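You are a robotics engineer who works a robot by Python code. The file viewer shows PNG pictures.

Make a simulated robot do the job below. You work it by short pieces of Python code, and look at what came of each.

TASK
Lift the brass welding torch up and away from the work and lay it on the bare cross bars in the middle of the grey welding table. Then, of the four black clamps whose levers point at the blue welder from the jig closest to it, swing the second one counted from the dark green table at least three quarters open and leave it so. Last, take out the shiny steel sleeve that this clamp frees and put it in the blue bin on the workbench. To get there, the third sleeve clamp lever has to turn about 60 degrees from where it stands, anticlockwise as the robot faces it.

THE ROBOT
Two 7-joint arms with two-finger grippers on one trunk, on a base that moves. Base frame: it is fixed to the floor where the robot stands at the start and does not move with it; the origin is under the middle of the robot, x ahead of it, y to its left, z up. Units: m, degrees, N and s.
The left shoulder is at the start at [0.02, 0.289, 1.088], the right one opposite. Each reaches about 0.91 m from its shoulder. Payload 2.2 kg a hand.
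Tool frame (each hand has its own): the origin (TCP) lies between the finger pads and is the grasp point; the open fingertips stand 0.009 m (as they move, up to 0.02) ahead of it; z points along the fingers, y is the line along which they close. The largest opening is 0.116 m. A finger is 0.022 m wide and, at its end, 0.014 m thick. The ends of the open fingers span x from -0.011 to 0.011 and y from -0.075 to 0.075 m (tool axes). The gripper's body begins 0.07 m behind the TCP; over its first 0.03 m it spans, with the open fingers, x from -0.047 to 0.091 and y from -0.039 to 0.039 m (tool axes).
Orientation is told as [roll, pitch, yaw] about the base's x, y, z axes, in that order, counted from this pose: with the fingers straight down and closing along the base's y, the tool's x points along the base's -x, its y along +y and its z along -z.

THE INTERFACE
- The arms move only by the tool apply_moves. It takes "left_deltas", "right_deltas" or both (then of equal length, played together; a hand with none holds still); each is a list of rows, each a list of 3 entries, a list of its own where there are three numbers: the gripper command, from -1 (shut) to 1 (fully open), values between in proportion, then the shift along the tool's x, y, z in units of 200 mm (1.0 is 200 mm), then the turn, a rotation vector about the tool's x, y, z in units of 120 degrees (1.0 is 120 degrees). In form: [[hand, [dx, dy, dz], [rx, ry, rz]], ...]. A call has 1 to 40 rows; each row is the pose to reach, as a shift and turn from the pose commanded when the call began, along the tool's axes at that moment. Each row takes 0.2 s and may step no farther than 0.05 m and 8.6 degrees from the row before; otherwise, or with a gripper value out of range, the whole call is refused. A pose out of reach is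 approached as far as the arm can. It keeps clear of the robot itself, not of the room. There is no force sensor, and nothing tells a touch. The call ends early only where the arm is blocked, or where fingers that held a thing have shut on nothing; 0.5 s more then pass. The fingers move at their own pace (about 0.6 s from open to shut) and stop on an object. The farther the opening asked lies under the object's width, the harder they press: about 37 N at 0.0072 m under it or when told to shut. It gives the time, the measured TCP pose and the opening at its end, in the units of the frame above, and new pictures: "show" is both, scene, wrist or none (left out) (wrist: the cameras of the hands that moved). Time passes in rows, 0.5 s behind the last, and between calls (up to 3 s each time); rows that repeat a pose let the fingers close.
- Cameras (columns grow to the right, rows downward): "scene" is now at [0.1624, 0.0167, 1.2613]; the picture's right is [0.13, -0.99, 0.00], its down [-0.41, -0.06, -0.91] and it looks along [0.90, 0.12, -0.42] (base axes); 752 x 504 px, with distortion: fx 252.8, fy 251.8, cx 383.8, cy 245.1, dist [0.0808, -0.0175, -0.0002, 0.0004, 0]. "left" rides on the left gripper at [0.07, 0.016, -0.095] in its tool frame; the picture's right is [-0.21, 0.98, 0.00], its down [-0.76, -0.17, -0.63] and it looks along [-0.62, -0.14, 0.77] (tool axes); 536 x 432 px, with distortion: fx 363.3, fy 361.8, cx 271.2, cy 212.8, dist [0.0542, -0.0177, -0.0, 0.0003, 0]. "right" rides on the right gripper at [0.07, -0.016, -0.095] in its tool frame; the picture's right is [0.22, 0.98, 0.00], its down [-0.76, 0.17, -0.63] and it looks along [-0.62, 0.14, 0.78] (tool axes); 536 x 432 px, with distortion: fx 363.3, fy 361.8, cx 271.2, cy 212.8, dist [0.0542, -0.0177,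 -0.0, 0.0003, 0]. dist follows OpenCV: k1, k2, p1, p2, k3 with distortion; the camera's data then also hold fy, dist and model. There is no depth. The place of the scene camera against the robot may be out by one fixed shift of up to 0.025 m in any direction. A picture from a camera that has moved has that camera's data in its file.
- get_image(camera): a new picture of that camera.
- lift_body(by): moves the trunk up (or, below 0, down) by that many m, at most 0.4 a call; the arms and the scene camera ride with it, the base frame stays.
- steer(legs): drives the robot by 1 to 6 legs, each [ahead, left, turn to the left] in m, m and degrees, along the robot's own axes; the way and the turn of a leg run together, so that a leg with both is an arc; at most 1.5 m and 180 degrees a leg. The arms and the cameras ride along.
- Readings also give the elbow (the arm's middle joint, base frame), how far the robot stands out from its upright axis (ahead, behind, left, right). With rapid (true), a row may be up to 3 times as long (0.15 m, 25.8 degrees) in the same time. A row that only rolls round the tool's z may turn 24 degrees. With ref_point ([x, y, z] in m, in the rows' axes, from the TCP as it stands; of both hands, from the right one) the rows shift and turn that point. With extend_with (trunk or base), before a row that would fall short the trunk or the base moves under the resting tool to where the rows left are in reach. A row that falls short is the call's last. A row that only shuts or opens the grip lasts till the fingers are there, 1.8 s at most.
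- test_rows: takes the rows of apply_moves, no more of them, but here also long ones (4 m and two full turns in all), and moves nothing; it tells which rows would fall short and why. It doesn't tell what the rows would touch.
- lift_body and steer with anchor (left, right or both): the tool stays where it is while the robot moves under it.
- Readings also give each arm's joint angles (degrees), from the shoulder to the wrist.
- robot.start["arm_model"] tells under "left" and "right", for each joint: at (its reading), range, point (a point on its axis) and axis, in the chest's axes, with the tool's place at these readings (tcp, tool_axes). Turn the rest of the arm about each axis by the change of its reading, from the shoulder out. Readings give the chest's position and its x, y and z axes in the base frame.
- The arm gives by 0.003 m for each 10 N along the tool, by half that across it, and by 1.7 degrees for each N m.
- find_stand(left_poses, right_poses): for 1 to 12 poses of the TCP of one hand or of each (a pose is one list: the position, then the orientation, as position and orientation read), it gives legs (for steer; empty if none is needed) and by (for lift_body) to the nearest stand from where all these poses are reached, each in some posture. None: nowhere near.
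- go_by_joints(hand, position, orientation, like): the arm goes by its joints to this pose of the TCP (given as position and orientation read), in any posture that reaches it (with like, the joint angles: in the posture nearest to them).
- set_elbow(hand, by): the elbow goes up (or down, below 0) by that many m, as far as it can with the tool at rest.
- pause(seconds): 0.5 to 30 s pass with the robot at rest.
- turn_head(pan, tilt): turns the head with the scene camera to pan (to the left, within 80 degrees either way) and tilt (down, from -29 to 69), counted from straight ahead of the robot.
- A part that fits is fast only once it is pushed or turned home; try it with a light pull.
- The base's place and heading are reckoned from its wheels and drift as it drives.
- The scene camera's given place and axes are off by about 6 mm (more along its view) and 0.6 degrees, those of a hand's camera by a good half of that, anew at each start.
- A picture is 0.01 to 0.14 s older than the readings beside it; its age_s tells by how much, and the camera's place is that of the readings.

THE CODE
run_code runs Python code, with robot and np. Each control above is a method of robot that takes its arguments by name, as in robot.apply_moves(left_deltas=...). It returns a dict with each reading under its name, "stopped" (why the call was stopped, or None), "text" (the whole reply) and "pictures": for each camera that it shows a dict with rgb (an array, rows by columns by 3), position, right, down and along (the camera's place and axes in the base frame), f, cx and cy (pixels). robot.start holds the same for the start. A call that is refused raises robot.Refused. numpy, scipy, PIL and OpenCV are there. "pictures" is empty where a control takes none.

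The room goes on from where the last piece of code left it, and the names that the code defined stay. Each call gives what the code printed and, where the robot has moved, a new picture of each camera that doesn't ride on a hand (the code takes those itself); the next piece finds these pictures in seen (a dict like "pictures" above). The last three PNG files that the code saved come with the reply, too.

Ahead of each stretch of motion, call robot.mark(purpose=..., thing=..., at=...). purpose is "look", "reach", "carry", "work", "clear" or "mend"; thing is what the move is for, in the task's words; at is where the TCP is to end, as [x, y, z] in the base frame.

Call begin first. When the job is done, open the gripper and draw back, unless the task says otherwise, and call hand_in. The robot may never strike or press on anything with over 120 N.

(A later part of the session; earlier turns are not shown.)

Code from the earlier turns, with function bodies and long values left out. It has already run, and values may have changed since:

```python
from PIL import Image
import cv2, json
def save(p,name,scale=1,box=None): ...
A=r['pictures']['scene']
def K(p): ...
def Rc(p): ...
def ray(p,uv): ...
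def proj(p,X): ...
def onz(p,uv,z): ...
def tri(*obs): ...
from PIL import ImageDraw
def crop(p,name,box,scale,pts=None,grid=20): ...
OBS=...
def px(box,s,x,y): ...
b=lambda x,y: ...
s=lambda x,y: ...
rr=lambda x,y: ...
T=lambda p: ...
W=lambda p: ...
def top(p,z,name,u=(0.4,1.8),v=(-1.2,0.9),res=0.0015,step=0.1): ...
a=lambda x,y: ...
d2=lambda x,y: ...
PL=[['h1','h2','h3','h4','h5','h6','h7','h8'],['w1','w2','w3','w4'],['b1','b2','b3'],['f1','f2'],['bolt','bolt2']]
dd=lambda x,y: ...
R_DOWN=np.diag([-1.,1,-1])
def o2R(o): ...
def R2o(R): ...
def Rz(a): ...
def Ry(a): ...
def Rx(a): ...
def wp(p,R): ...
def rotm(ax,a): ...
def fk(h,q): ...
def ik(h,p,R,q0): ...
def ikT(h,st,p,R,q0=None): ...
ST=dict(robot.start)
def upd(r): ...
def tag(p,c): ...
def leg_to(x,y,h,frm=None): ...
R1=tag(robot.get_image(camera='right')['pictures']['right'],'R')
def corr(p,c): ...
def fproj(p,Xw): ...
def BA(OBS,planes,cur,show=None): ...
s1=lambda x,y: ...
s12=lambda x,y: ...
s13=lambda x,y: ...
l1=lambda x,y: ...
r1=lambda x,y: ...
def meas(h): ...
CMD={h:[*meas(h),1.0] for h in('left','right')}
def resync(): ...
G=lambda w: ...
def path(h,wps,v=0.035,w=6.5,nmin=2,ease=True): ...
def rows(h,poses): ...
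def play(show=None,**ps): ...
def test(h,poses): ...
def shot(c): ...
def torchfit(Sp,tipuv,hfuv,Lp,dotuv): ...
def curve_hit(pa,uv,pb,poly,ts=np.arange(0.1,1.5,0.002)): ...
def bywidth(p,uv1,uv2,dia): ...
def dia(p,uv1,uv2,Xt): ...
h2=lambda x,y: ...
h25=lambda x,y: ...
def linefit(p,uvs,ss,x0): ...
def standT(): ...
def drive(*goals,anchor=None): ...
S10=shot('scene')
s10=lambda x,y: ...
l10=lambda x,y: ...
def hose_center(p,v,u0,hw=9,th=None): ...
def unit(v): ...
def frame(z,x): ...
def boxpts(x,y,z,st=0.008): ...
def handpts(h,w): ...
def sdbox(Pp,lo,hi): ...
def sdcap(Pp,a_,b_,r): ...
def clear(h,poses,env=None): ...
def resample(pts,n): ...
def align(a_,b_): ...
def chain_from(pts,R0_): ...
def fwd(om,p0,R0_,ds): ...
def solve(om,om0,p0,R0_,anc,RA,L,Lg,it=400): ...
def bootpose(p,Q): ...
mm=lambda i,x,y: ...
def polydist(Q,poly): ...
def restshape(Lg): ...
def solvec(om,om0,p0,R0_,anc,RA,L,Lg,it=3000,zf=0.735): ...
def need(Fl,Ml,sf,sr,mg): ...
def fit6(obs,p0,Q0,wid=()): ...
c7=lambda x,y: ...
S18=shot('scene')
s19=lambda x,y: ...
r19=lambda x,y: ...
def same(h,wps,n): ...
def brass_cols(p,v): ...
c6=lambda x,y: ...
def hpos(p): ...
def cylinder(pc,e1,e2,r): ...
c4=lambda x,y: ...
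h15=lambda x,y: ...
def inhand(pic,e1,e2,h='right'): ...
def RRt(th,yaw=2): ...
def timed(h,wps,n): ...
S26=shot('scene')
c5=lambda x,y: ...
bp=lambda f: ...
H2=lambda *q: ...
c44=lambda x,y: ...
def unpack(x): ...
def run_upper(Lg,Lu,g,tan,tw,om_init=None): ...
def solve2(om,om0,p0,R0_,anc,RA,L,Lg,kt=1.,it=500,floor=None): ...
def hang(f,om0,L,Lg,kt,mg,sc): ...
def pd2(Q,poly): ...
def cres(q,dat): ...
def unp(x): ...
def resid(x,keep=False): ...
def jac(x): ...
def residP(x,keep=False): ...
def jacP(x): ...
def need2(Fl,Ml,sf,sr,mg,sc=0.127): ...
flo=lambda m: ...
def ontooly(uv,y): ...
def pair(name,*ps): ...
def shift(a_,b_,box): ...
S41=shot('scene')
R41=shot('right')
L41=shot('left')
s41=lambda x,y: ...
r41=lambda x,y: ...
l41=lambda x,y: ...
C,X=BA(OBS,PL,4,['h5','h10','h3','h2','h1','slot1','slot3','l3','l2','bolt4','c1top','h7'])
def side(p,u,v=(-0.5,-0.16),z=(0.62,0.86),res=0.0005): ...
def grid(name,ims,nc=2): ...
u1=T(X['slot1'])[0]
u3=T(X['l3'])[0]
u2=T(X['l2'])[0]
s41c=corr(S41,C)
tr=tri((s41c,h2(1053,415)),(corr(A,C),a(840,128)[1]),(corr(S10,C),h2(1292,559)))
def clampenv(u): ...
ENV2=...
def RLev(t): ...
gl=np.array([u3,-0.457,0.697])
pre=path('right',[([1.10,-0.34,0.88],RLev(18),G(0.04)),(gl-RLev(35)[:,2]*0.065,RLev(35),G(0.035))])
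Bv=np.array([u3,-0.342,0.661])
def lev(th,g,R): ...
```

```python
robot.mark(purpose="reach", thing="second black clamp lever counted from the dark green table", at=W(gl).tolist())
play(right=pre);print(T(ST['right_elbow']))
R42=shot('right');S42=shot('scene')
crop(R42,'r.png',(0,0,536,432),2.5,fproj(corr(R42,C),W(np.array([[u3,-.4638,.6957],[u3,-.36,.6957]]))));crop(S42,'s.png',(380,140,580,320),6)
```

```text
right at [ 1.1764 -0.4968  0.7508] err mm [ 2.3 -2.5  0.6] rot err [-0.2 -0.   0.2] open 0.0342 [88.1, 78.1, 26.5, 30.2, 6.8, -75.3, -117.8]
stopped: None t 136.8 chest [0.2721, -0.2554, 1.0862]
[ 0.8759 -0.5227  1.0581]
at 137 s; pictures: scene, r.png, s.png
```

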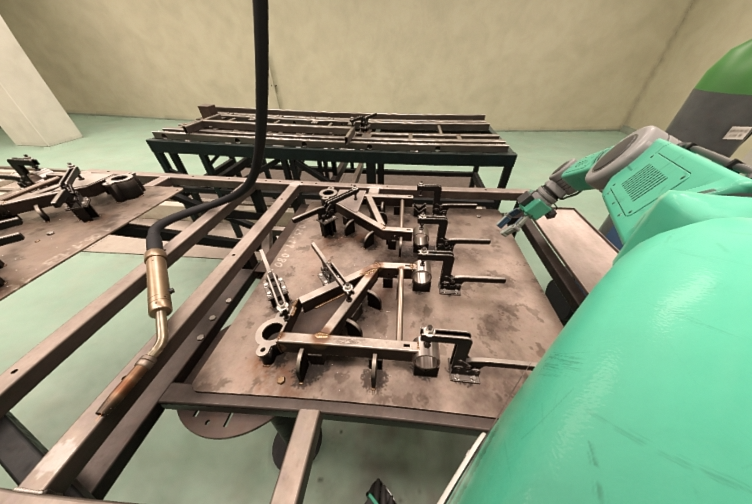

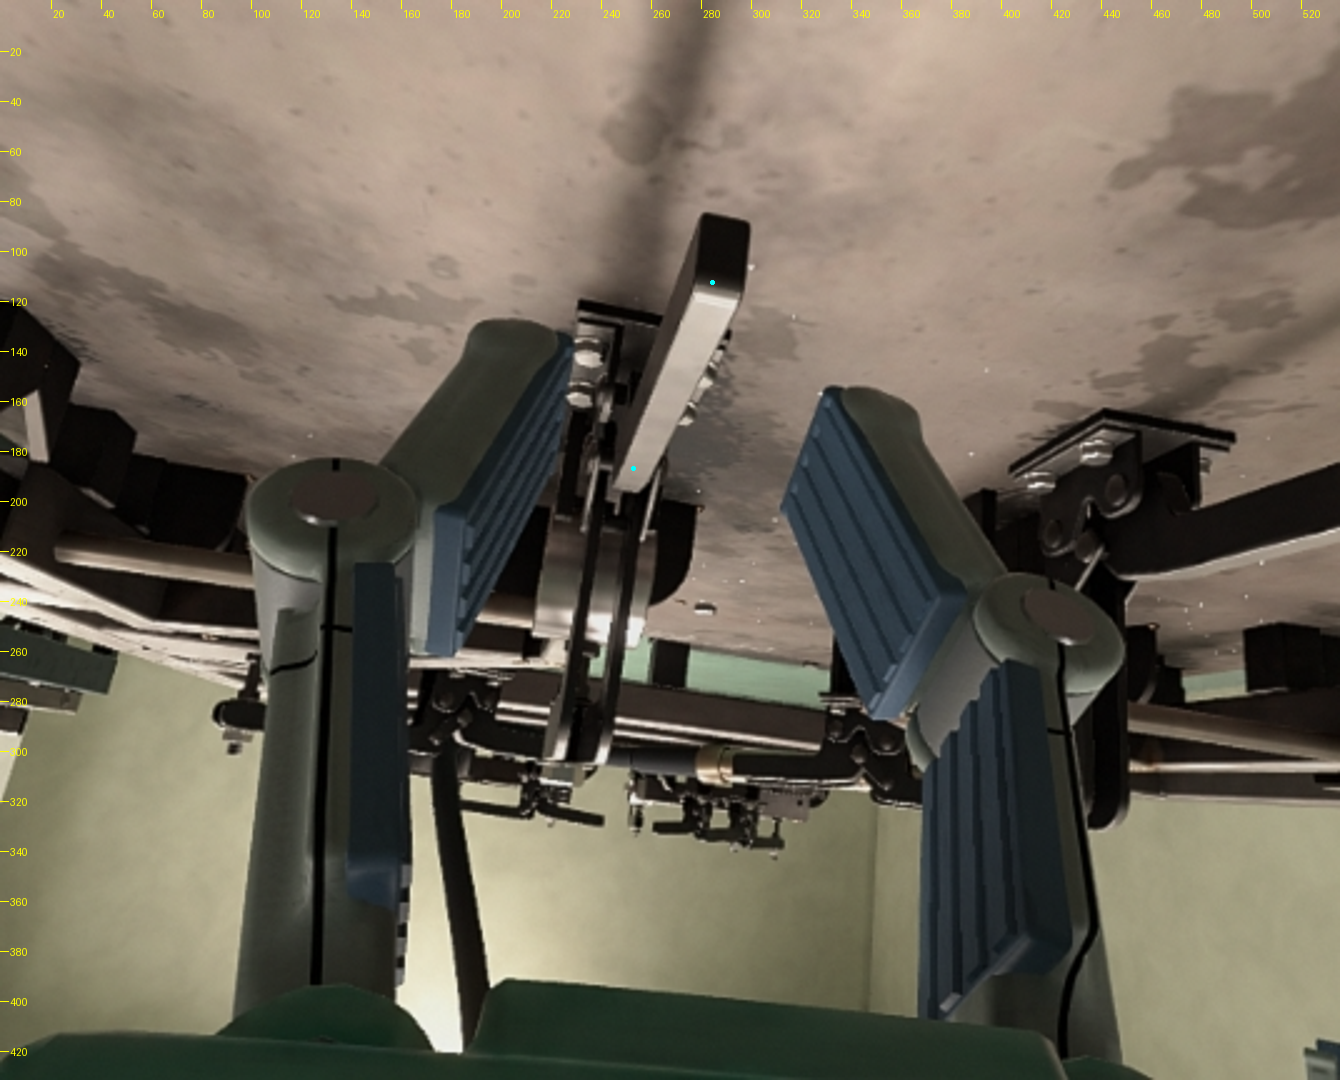

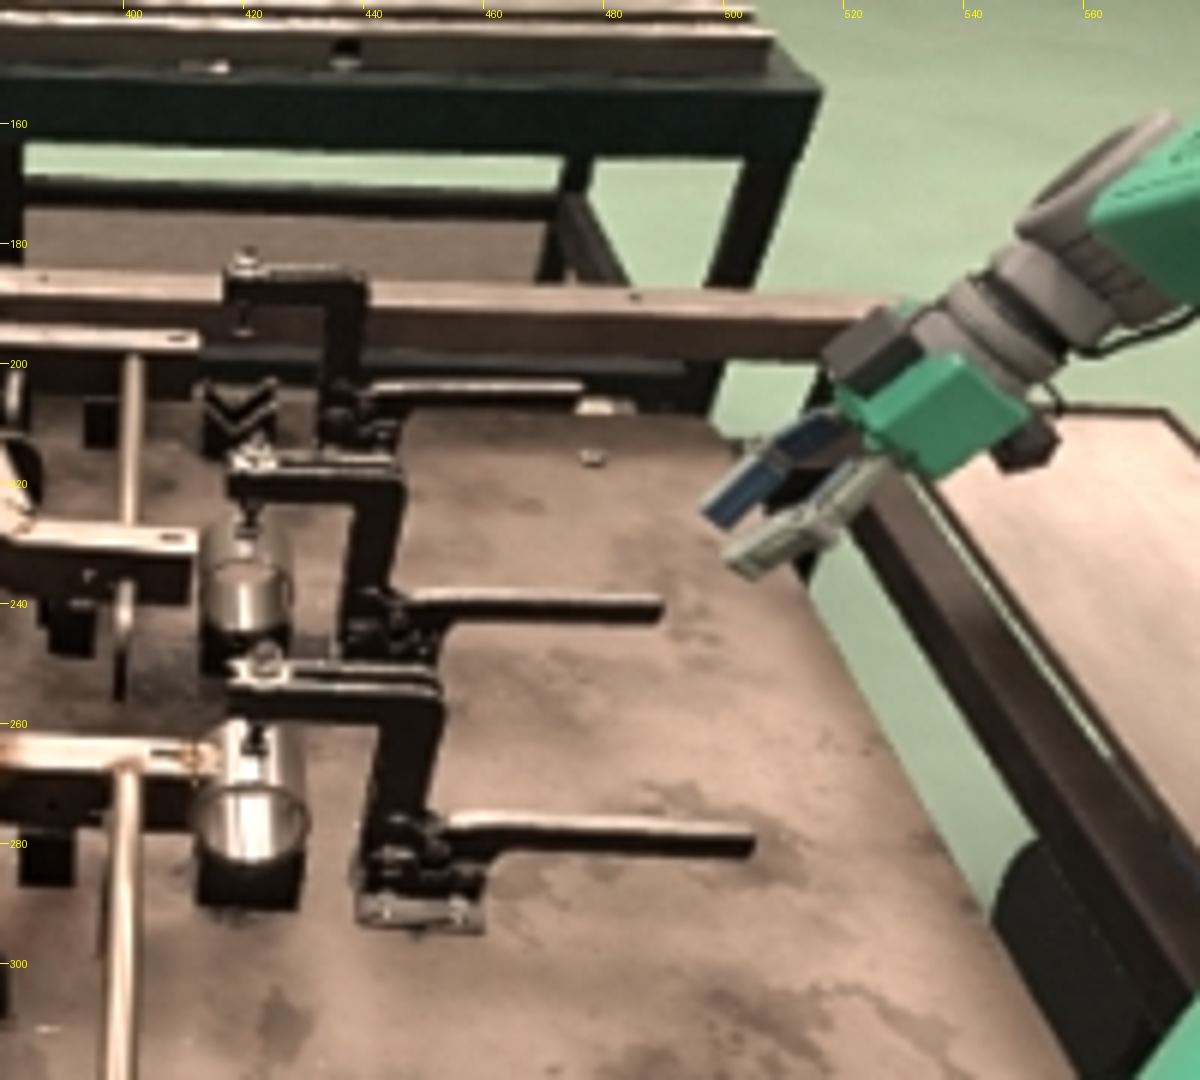

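```python
c42=lambda x,y:px((380,140),6,x,y)
tp,e=tri((corr(R42,C),h25(718,292)),(corr(S42,C),c42(663,598)));tp=T(tp);print(tp,e)
pc=corr(R42,C)
def onu(p,uv,u):
    o,d=ray(corr(p,C),uv);o,d=T(o),T(d);return o+d*(u-o[0])/d[0]
def onv(p,uv,v):
    o,d=ray(corr(p,C),uv);o,d=T(o),T(d);return o+d*(v-o[1])/d[1]
print('pin2',onu(R42,h25(1112,493),u2+.012),'tip bottom',onv(R42,h25(727,217),tp[1]),'w',onv(R42,h25(696,270),tp[1]),onv(R42,h25(746,278),tp[1]),'arm',onv(R42,h25(578,760),-.31),'sleeve',onv(R42,h25(541,585),-.235),onv(R42,h25(651,595),-.235))
Bv=np.array([tp[0],tp[1]+0.122,tp[2]-0.033]);gl=np.array([tp[0],tp[1]+0.001,tp[2]-0.003]);bias=np.array([0.0018,-0.002,0.0005])
play(right=path('right',[(gl-bias,RLev(35),G(0.026))],v=0.022)+[(gl-bias,RLev(35),-1)])
R43=shot('right');save(R43,'r0.png',1.5)
def swing(a0,a1,g0,R0_,step=5):
    n=int(np.ceil(abs(a1-a0)/step))+1;sp=np.ones(n);sp[[0,-1]]=.5
    return [(lambda q:(q[0]-bias,q[1],-1))(lev(t,g0,R0_)) for t in a0+(a1-a0)*np.cumsum(sp)/sp.sum()]
if 0.003<ST['right_opening']<0.013:
    robot.mark(purpose="work", thing="second black clamp lever counted from the dark green table", at=W(lev(62,gl,RLev(35))[0]).tolist())
    play(right=swing(0,25,gl,RLev(35)))
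R44=shot('right');S44=shot('scene');save(R44,'r.png',1.5);side(S44,tp[0]-.008,v=(-.56,-.16),z=(.62,.9),res=.0004).save('s.png')
```

```text
[ 1.1734 -0.4647  0.6984] [0.0006, 0.0006]
pin2 [ 1.0009 -0.3281  0.6616] tip bottom [ 1.173  -0.4647  0.6824] w [ 1.1774 -0.4647  0.6945] [ 1.1682 -0.4647  0.6939] arm [ 1.1737 -0.31    0.7771] sleeve [ 1.1937 -0.235   0.7079] [ 1.1479 -0.235   0.7048]
right at [ 1.1713 -0.4625  0.692 ] err mm [-0.3 -0.9 -2.9] rot err [0.  0.5 0.1] open 0.0091 [71.6, 71.9, 31.4, 27.9, 19.1, -71.9, -121.0]
stopped: None t 138.9 chest [0.2724, -0.2537, 1.0863]
right at [ 1.1713 -0.44    0.7418] err mm [-0.3 -2.3 -1.4] rot err [-0.3  0.3 -0. ] open 0.0091 [126.3, 72.0, -1.5, 57.2, -30.2, -52.9, -87.6]
stopped: None t 140.4 chest [0.2712, -0.2546, 1.0883]
at 140 s; pictures: scene, r0.png, r.png, s.png
```

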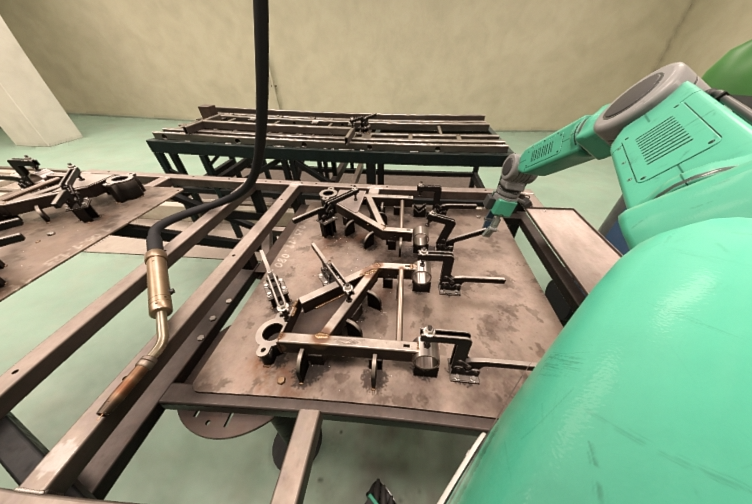

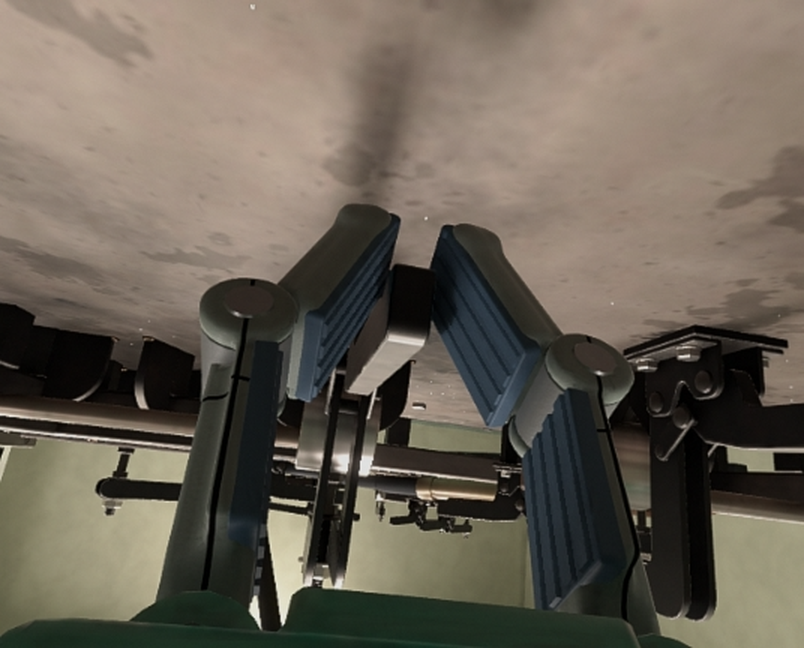

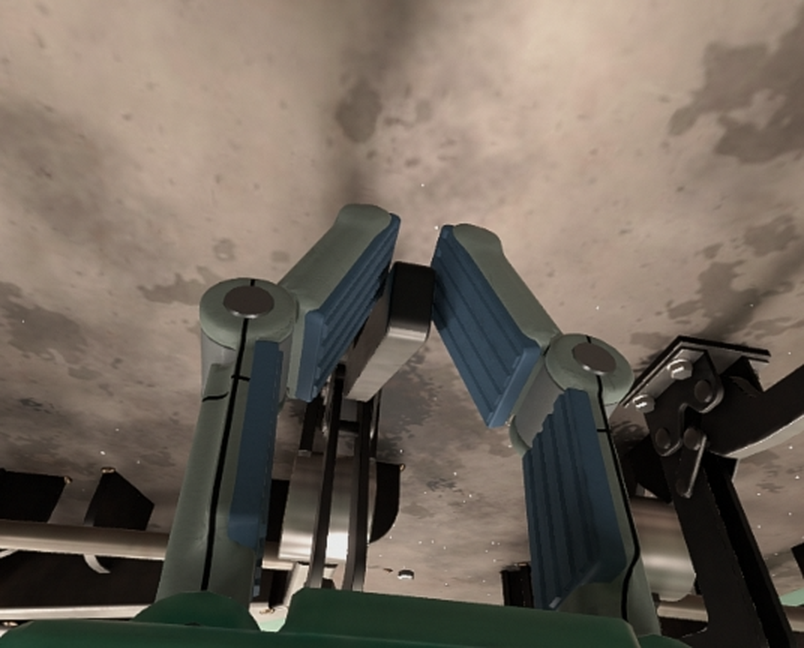

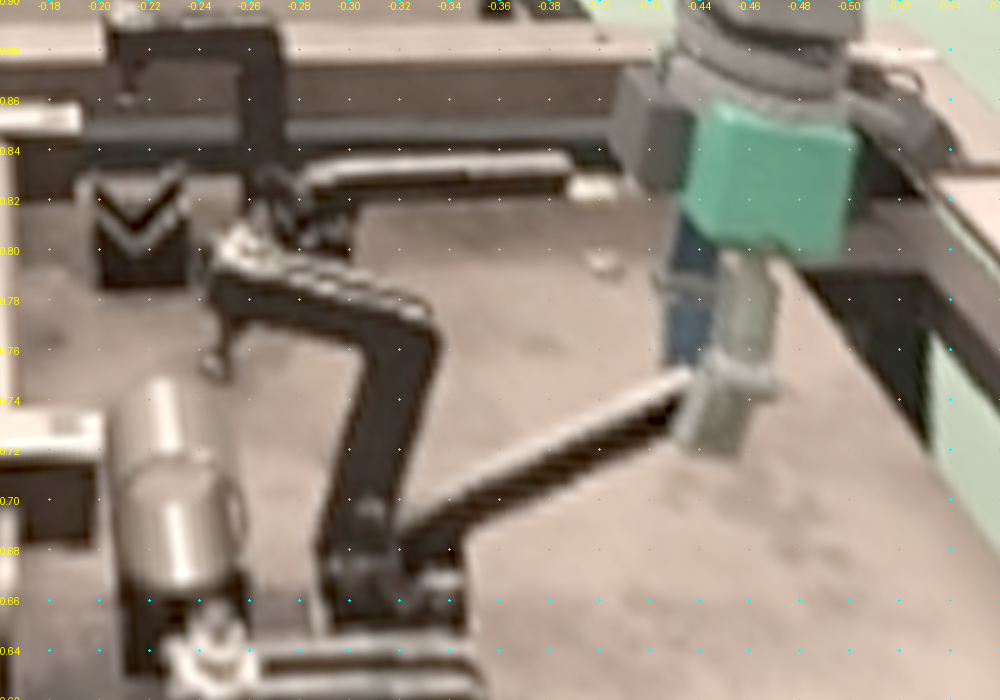

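```python
bias=np.array([0.0018,-0.0005,0.0015])
play(right=swing(25,44,gl,RLev(35)))
R45=shot('right');S45=shot('scene');save(R45,'r.png',1.5);side(S45,tp[0]-.008,v=(-.56,-.16),z=(.62,.9),res=.0004).save('s.png')
```

```text
right at [ 1.1708 -0.4118  0.7698] err mm [-0.8 -3.4  0.2] rot err [-0.1  0.1  0.1] open 0.0091 [125.1, 56.0, -11.3, 63.4, -35.6, -51.2, -71.2]
stopped: None t 141.6 chest [0.2717, -0.255, 1.0879]
at 142 s; pictures: scene, r.png, s.png
```

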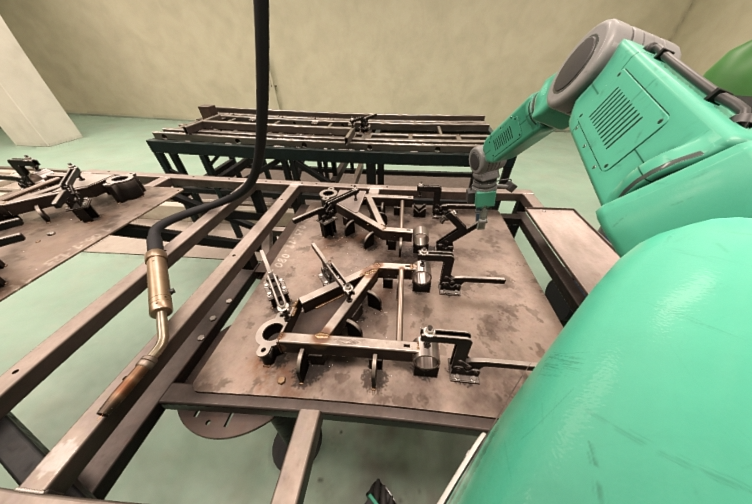

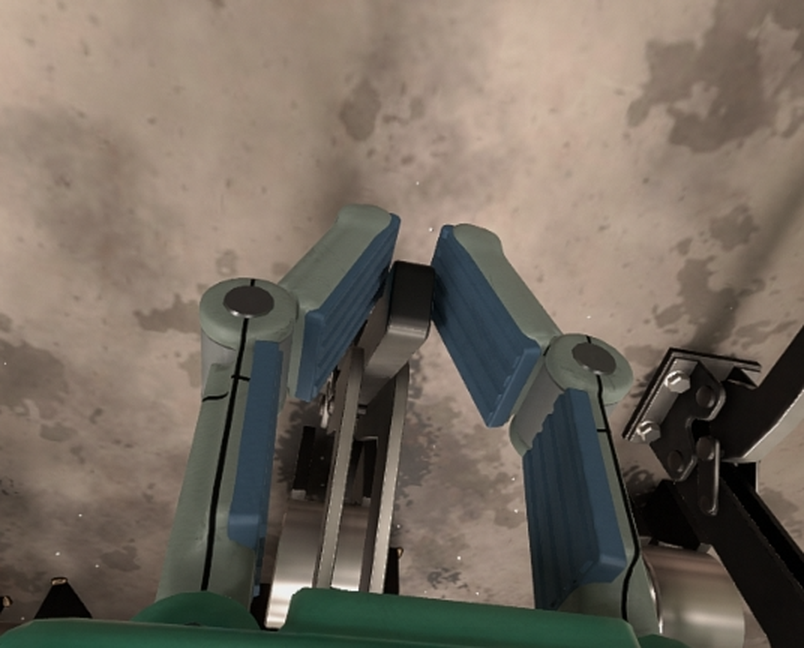

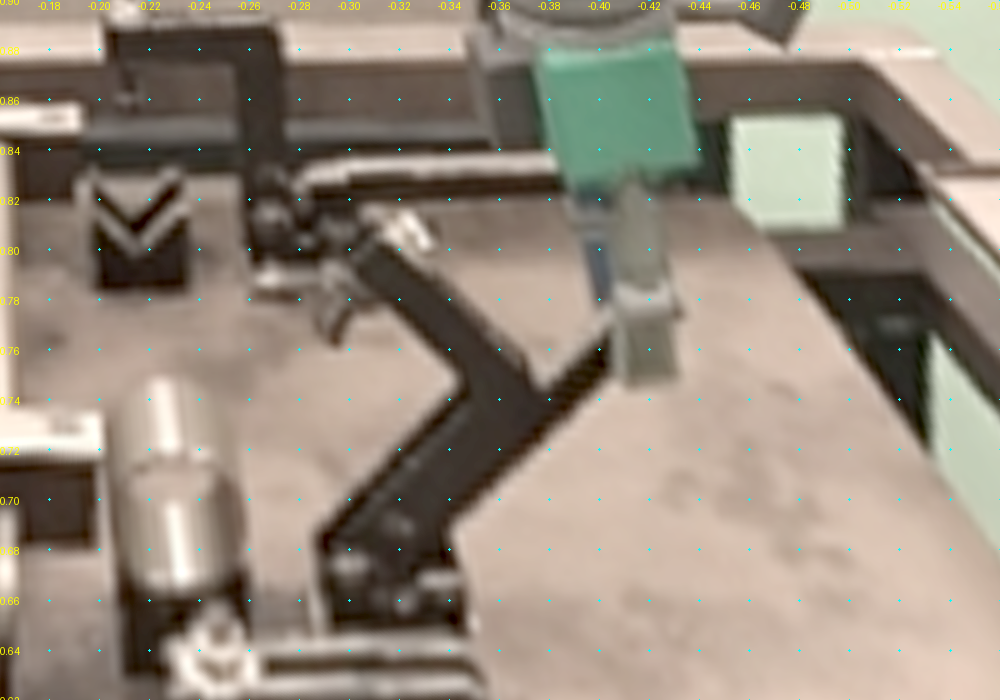

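```python
S=shot('scene'); Rr=shot('right')
save(S,'s.png',2); save(Rr,'r.png',2)
side(S,tp[0]-.008,v=(-.56,-.16),z=(.62,.9),res=.0004).save('sd.png')
print(meas('right'), CMD['right'])
import inspect
print(gl,Bv,tp,bias)
```

```text
(array([ 1.1708, -0.4118,  0.7698]), array([[ 0.0017, -1.    , -0.0015],
       [-0.9874, -0.0015, -0.1582],
       [ 0.1582,  0.0017, -0.9874]])) [array([ 1.1716, -0.4084,  0.7696]), array([[-0.    , -1.    ,  0.    ],
       [-0.9877,  0.    , -0.1564],
       [ 0.1564, -0.    , -0.9877]]), -1]
[ 1.1734 -0.4637  0.6954] [ 1.1734 -0.3427  0.6654] [ 1.1734 -0.4647  0.6984] [ 0.0018 -0.0005  0.0015]
at 142 s; pictures: s.png, r.png, sd.png
```

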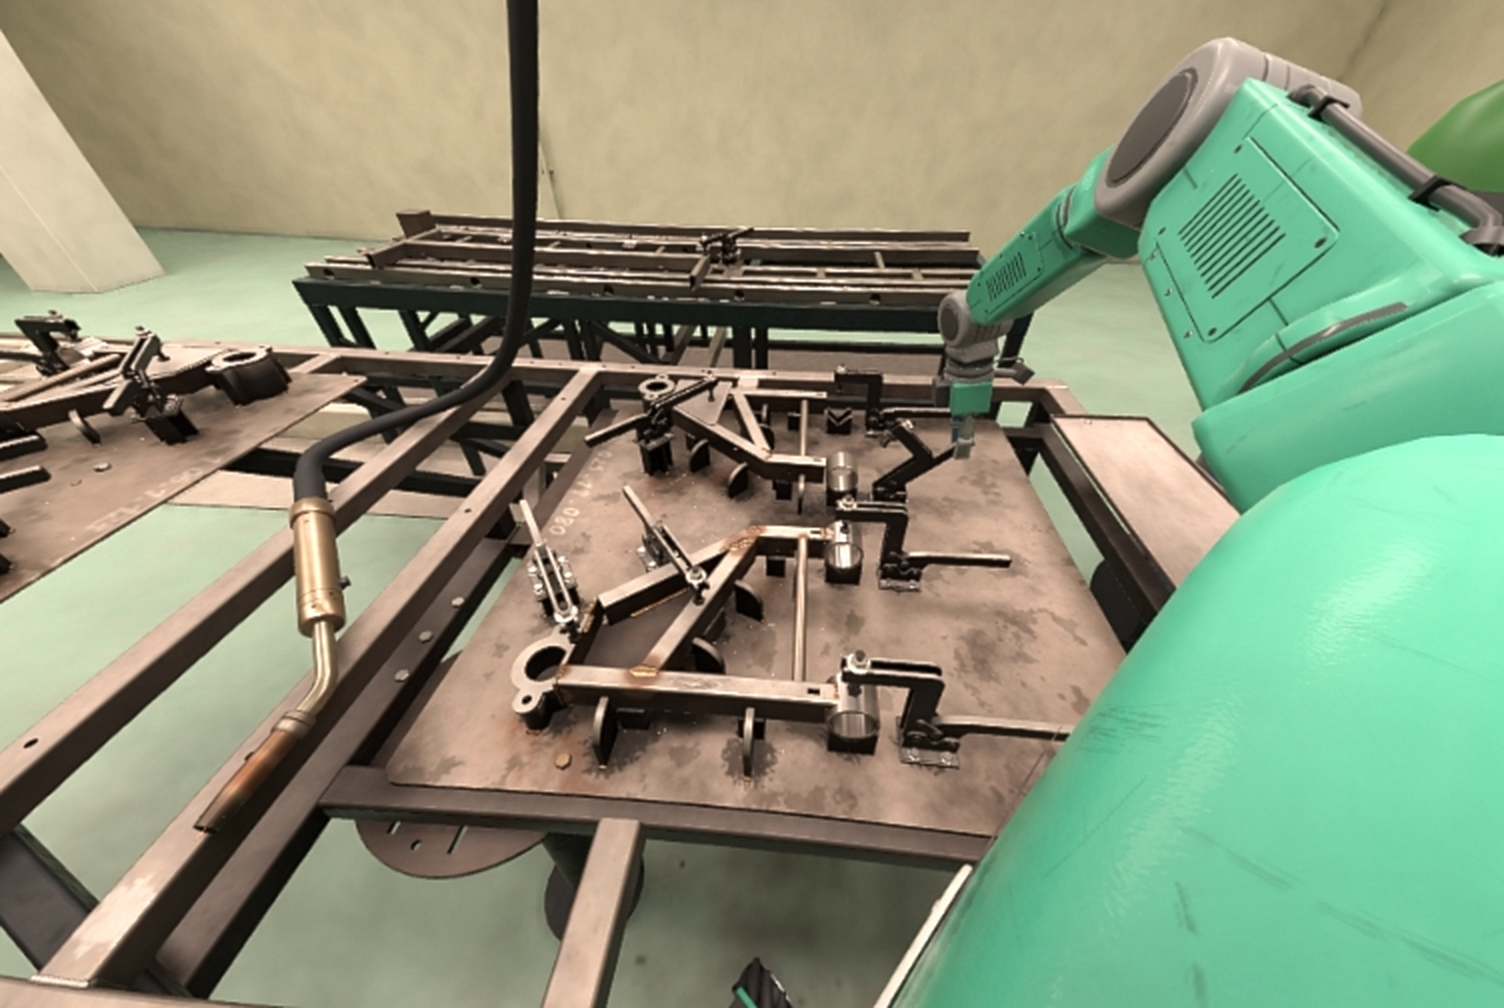

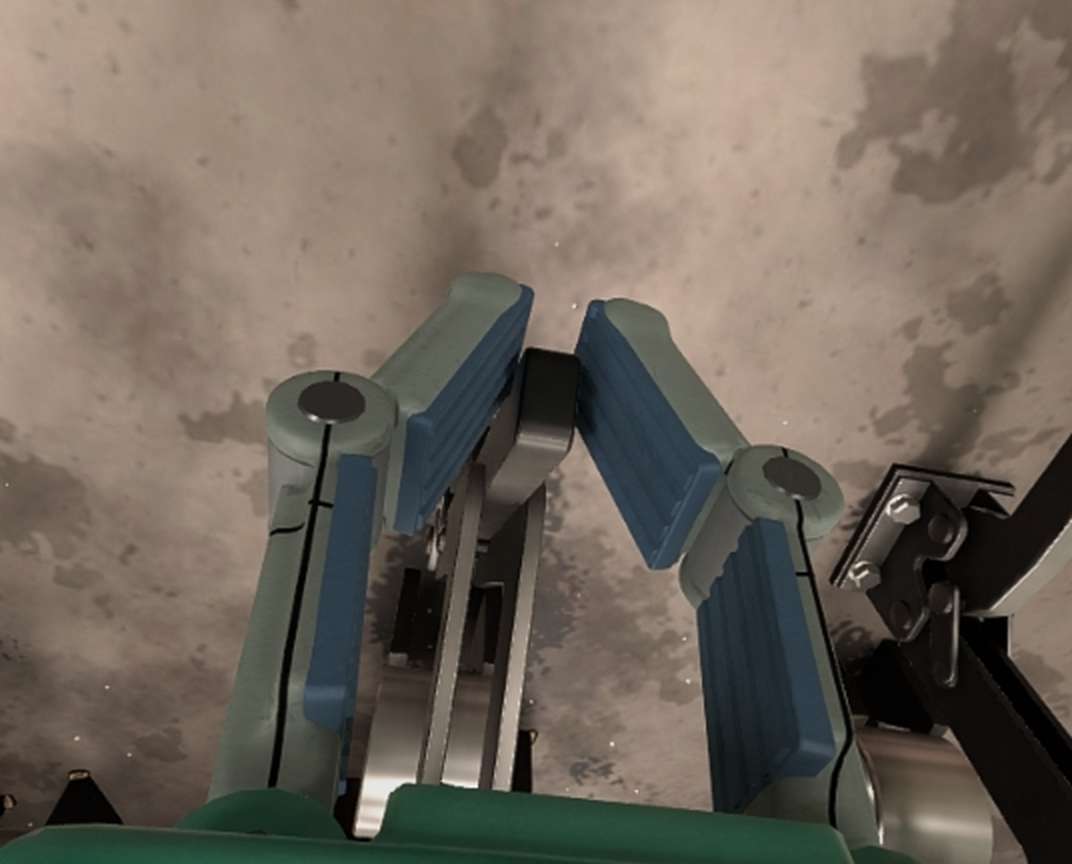

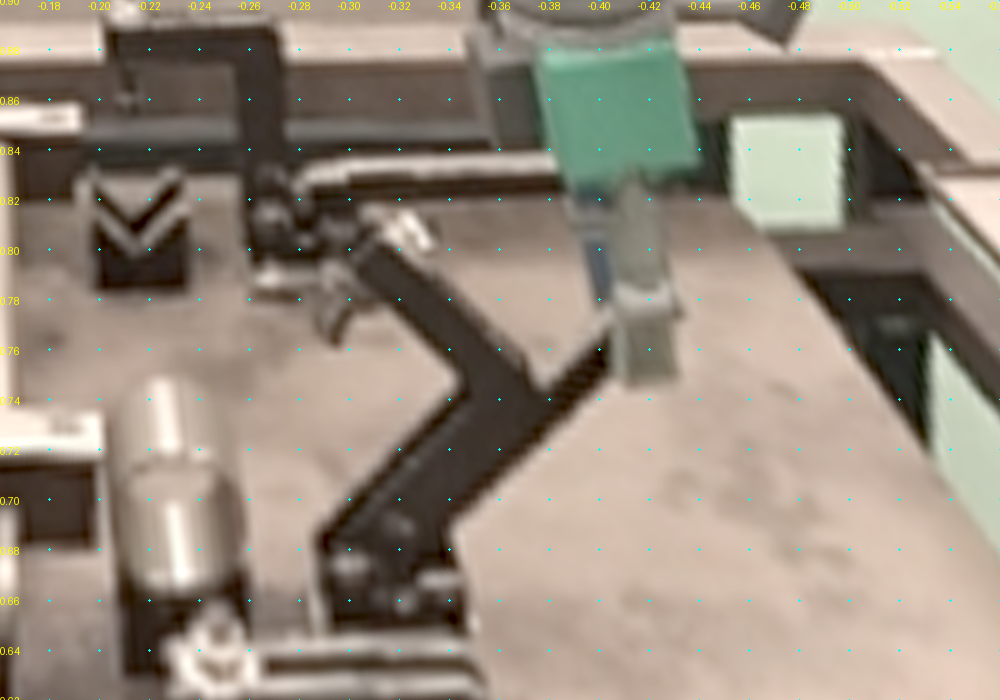

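```python
Rk=CMD['right'][1]
ps=[(lev(t,gl,RLev(35))[0]-bias,Rk,-1) for t in (46,50,52.5)]
t_=test('right',ps)
if 'every row' in t_['text']:
    robot.mark(purpose='work',thing='lever of the second black clamp from the dark green table',at=W(ps[-1][0]).tolist())
    play(right=ps)
S=shot('scene'); Rr=shot('right')
save(Rr,'r.png',2)
side(S,tp[0]-.008,v=(-.56,-.16),z=(.62,.9),res=.0004).save('sd.png')
```

```text
every row is in reach
right at [ 1.1702 -0.3947  0.7806] err mm [-1.4 -2.7  2.4] rot err [-0.3  0.1  0.2] open 0.0091 [125.6, 54.1, -11.1, 64.0, -35.2, -52.1, -69.9]
stopped: None t 142.6 chest [0.2713, -0.2537, 1.0876]
at 143 s; pictures: scene, r.png, sd.png
```

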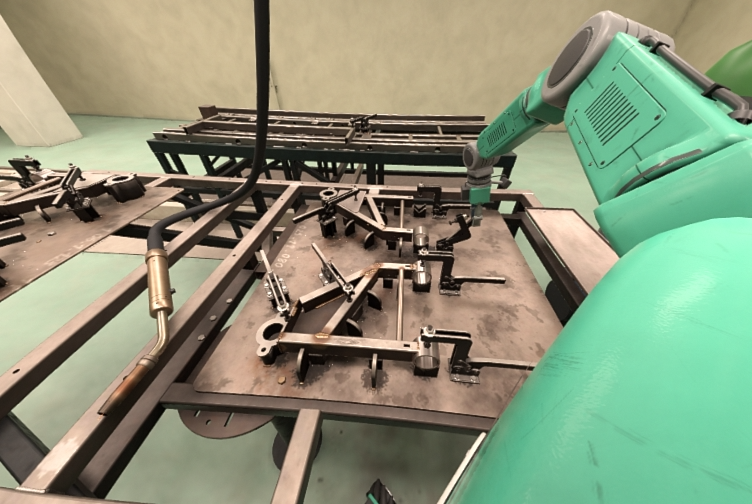

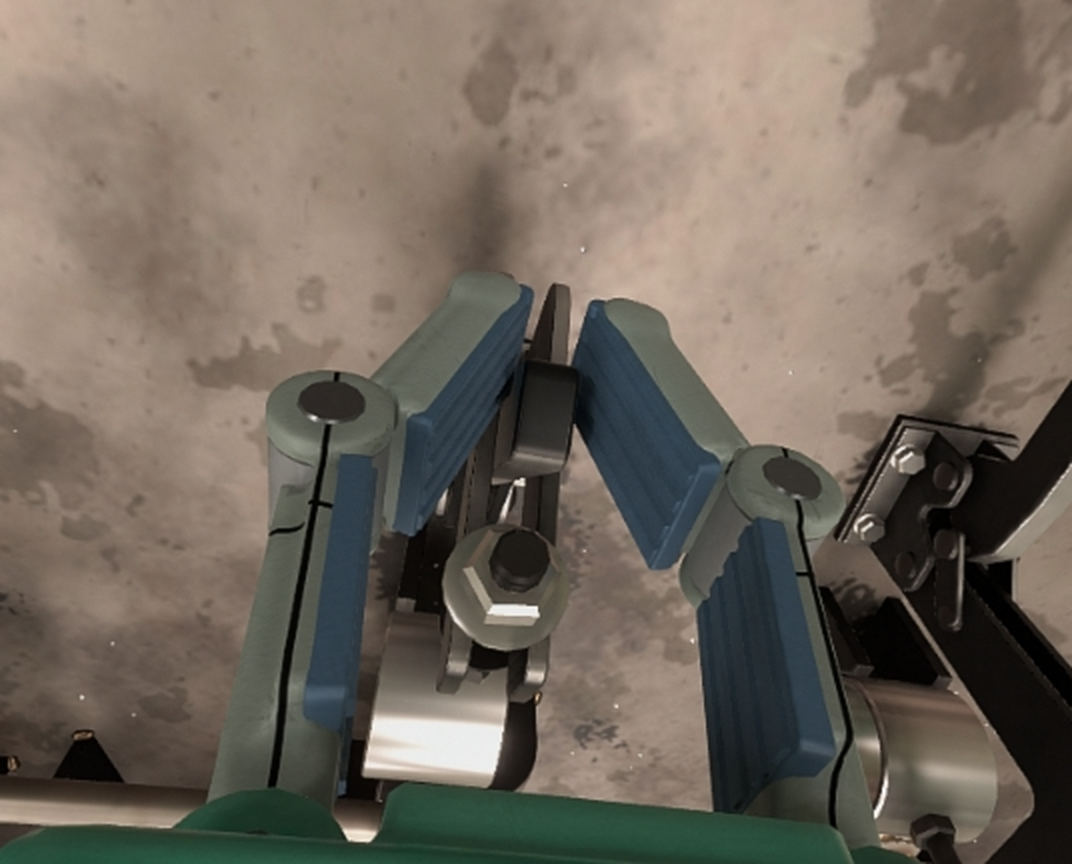

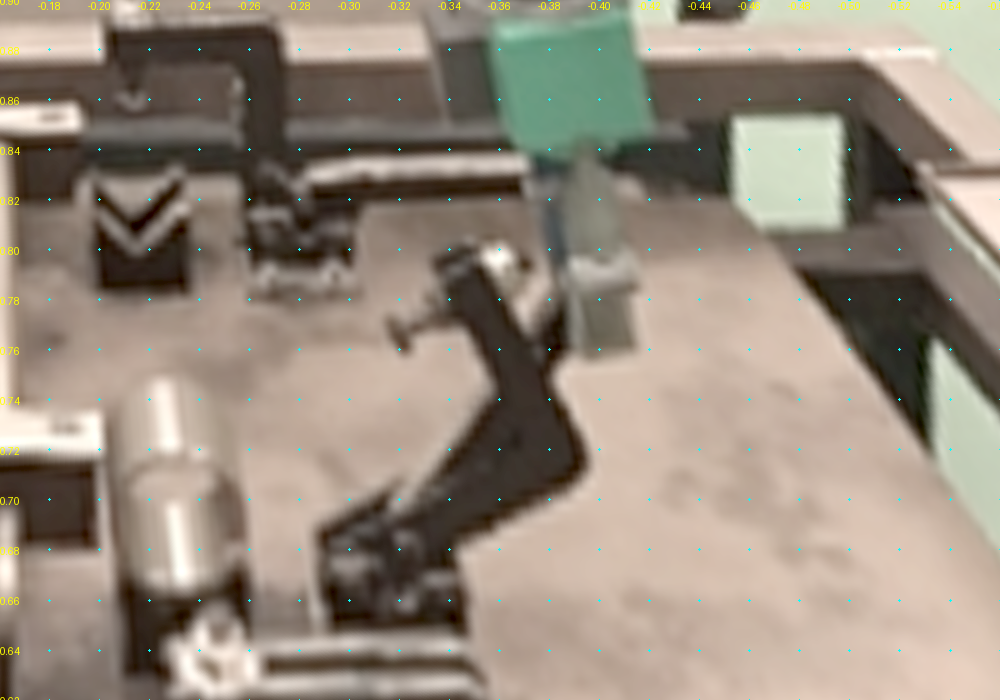

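```python
Av=np.array([1.1734,-0.301,0.668])
g2=np.array([1.1722,-0.3745,0.742])
p0,R0,_=CMD['right']
go=G(0.04)
ps=[(p0,R0,go)]
CMD['right'][2]=go
ps+=path('right',[(g2-bias,RLev(15),go)],nmin=5)
CMD['right'][2]=-1
t_=test('right',ps); print(len(ps))
if 'every row' in t_['text']:
    robot.mark(purpose='reach',thing='second black clamp from the dark green table',at=W(ps[-1][0]).tolist())
    play(right=ps)
S=shot('scene'); Rr=shot('right')
save(Rr,'r.png',2)
side(S,tp[0]-.008,v=(-.56,-.16),z=(.62,.9),res=.0004).save('sd.png')
```

```text
every row is in reach
7
right at [ 1.1705 -0.374   0.7391] err mm [ 0.1  0.  -1.4] rot err [-0.1  0.1  0.2] open 0.0384 [121.5, 69.7, 5.0, 59.8, -26.1, -50.1, -86.3]
stopped: None t 145.4 chest [0.2724, -0.2538, 1.0884]
at 145 s; pictures: scene, r.png, sd.png
```

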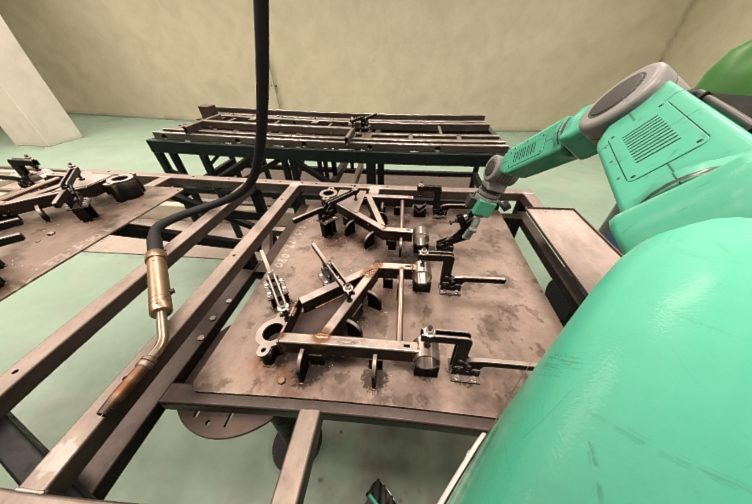

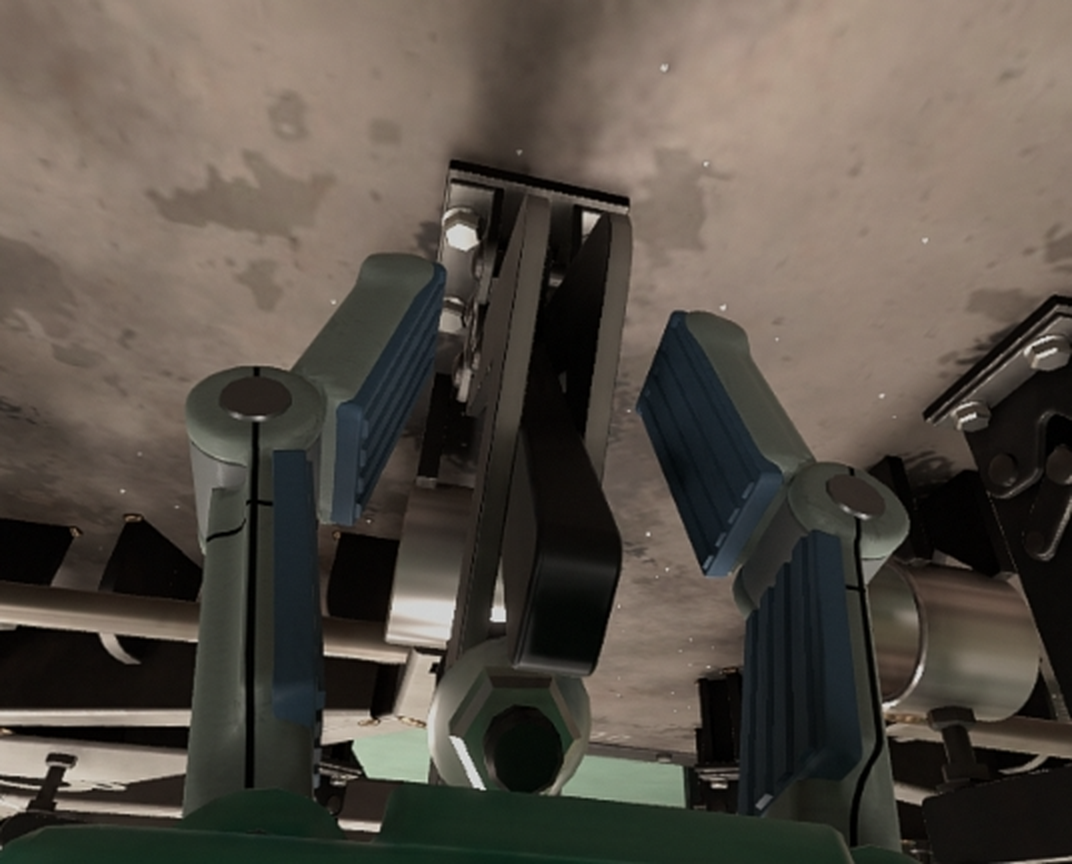

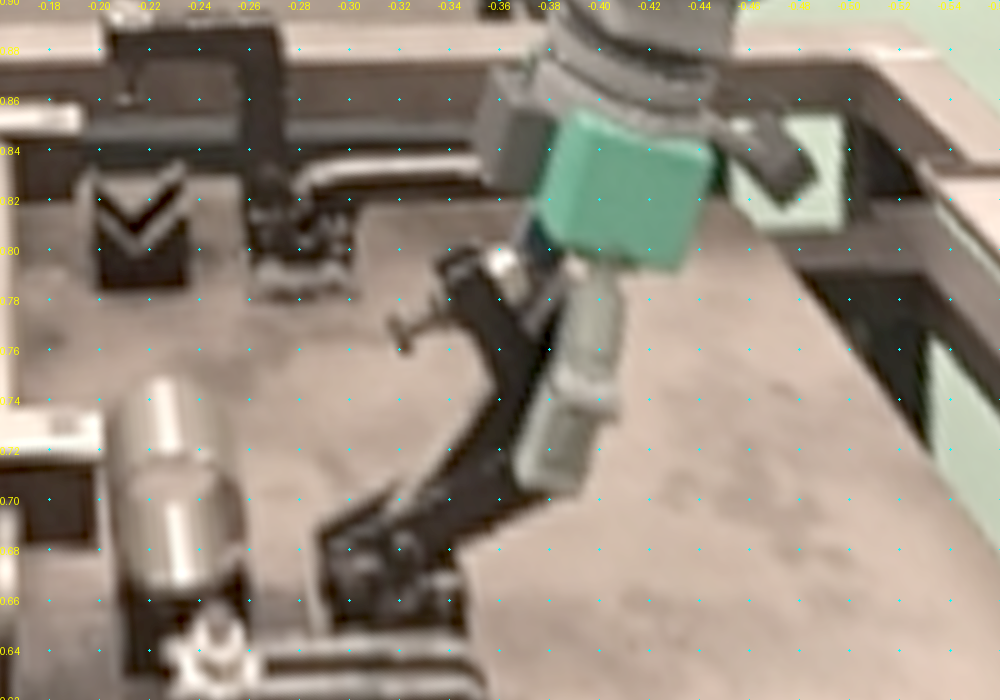

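```python
p0,R0,_=CMD['right']
def armp(d): return (Av-bias+Rx(d)@(p0-(Av-bias)),Rx(d)@R0,-1)
print(armp(21)[0],armp(21)[1]-RLev(36))
ps=[(p0,R0,-1)]+[armp(d) for d in (2,6,10.5,15,19,21)]
t_=test('right',ps)
if 'every row' in t_['text']:
    robot.mark(purpose='work',thing='second black clamp from the dark green table',at=W(ps[-1][0]).tolist())
    play(right=ps)
S=shot('scene'); Rr=shot('right')
save(Rr,'r.png',2)
side(S,tp[0]-.008,v=(-.56,-.16),z=(.62,.9),res=.0004).save('sd.png')
```

```text
[ 1.1704 -0.3956  0.7092] [[ 0. -0. -0.]
 [-0. -0.  0.]
 [-0. -0. -0.]]
every row is in reach
right at [ 1.1704 -0.3912  0.7191] err mm [0.  4.4 9.9] rot err [ 1.1 -0.3 -0. ] open 0.0173 [91.7, 75.4, 29.4, 44.4, 3.9, -61.0, -113.5]
stopped: None t 147.7 chest [0.268, -0.2518, 1.0883]
at 148 s; pictures: scene, r.png, sd.png
```

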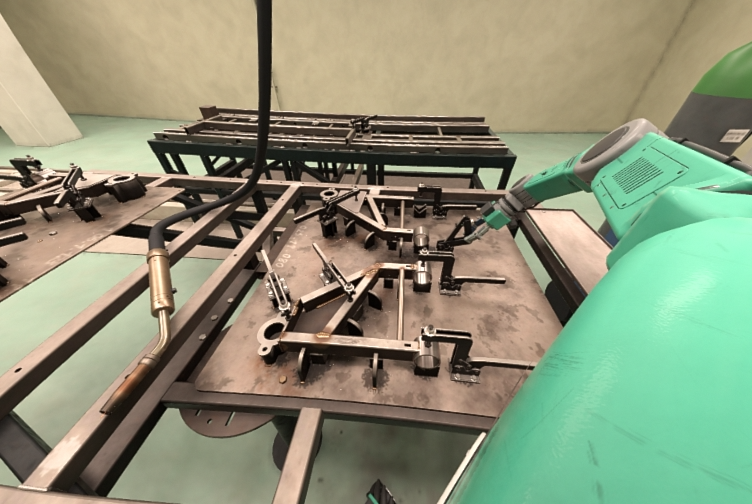

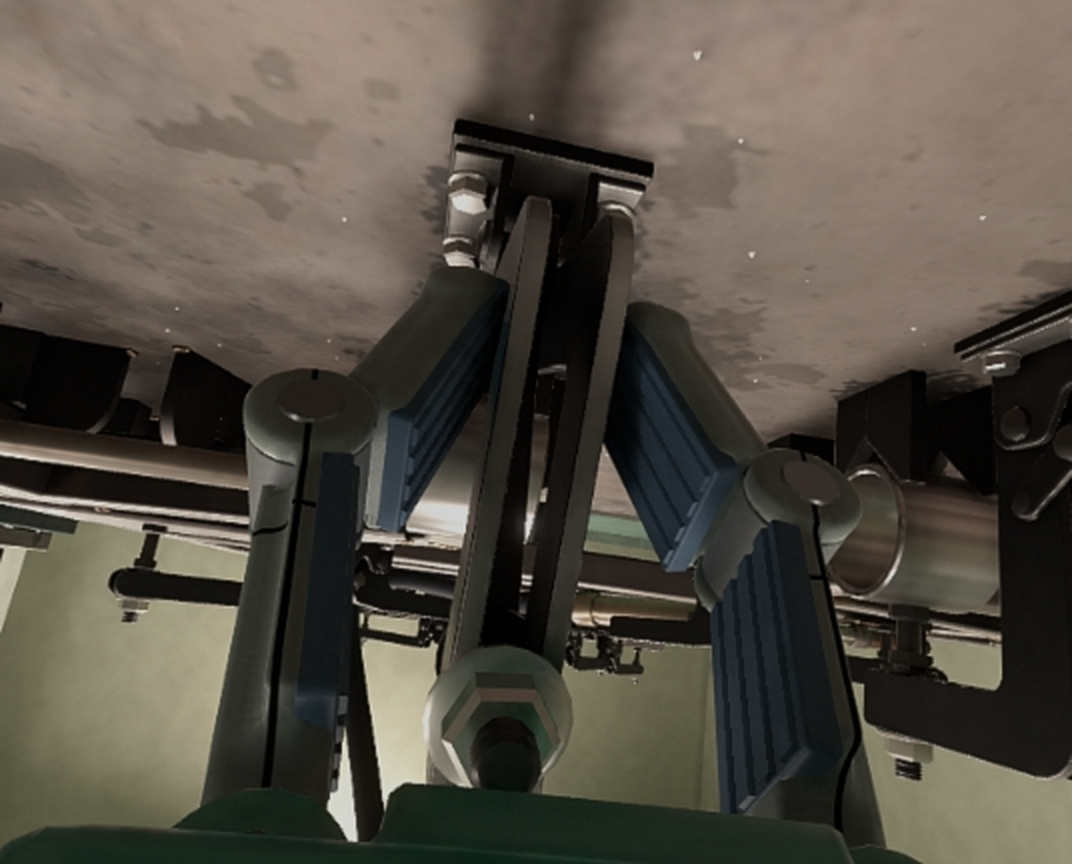

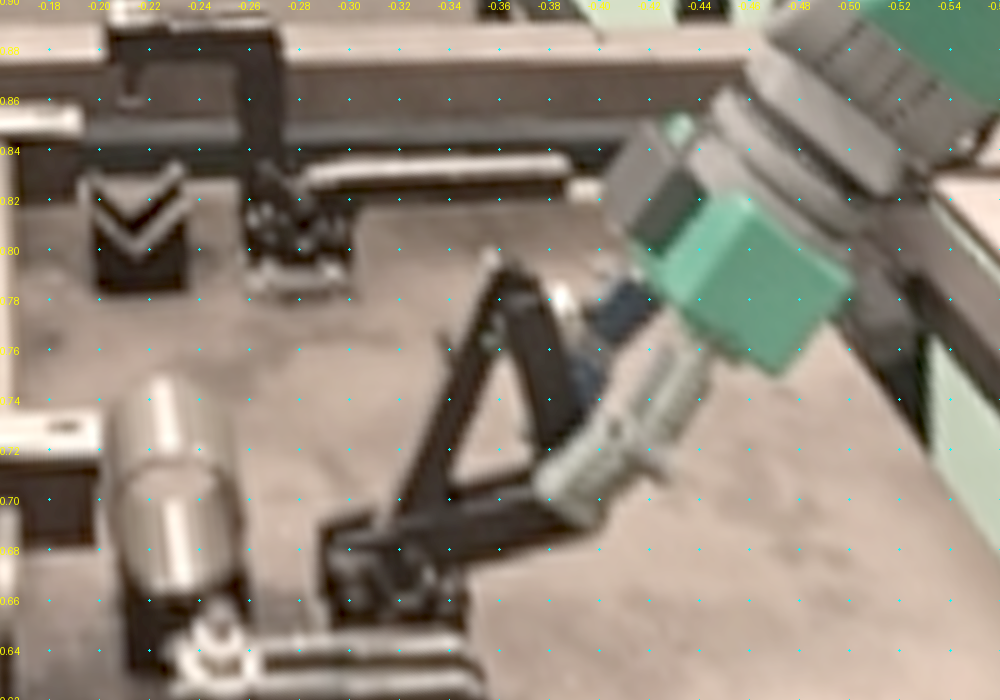

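```python
S76=S
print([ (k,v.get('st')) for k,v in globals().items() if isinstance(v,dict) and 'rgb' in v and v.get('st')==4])
def avgshot(c,n=6):
    ps_=[shot(c) for _ in range(n)];p=ps_[-1];p['rgb']=np.mean([q['rgb'] for q in ps_],0).round().astype('u1');return p
def levov(S,ths,name,v=(-.48,-.28),z=(.64,.82),res=.0002):
    im=side(S,tp[0]-.0045,v=v,z=z,res=res);d=ImageDraw.Draw(im)
    sh=np.array([[0,-0.33,0.6984],[0,-0.4647,0.6984],[0,-0.4647,0.6824],[0,-0.35,0.6824]]);sh[:,0]=Bv[0]
    for th,c in zip(ths,[(255,0,0),(0,255,0),(0,128,255)]):
        q=Bv+(sh-Bv)@Rx(-th).T
        d.line([((v[1]-a[1])/res,(z[1]-a[2])/res) for a in q],fill=c)
    im.save(name)
levov(S76,[60,68],'a.png')
levov(S18,[0],'b.png')
```

```text
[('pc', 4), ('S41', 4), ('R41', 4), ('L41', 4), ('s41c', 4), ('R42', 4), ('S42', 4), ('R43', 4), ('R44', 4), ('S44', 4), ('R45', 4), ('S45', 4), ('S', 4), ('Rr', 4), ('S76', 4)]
at 148 s; pictures: a.png, b.png
```

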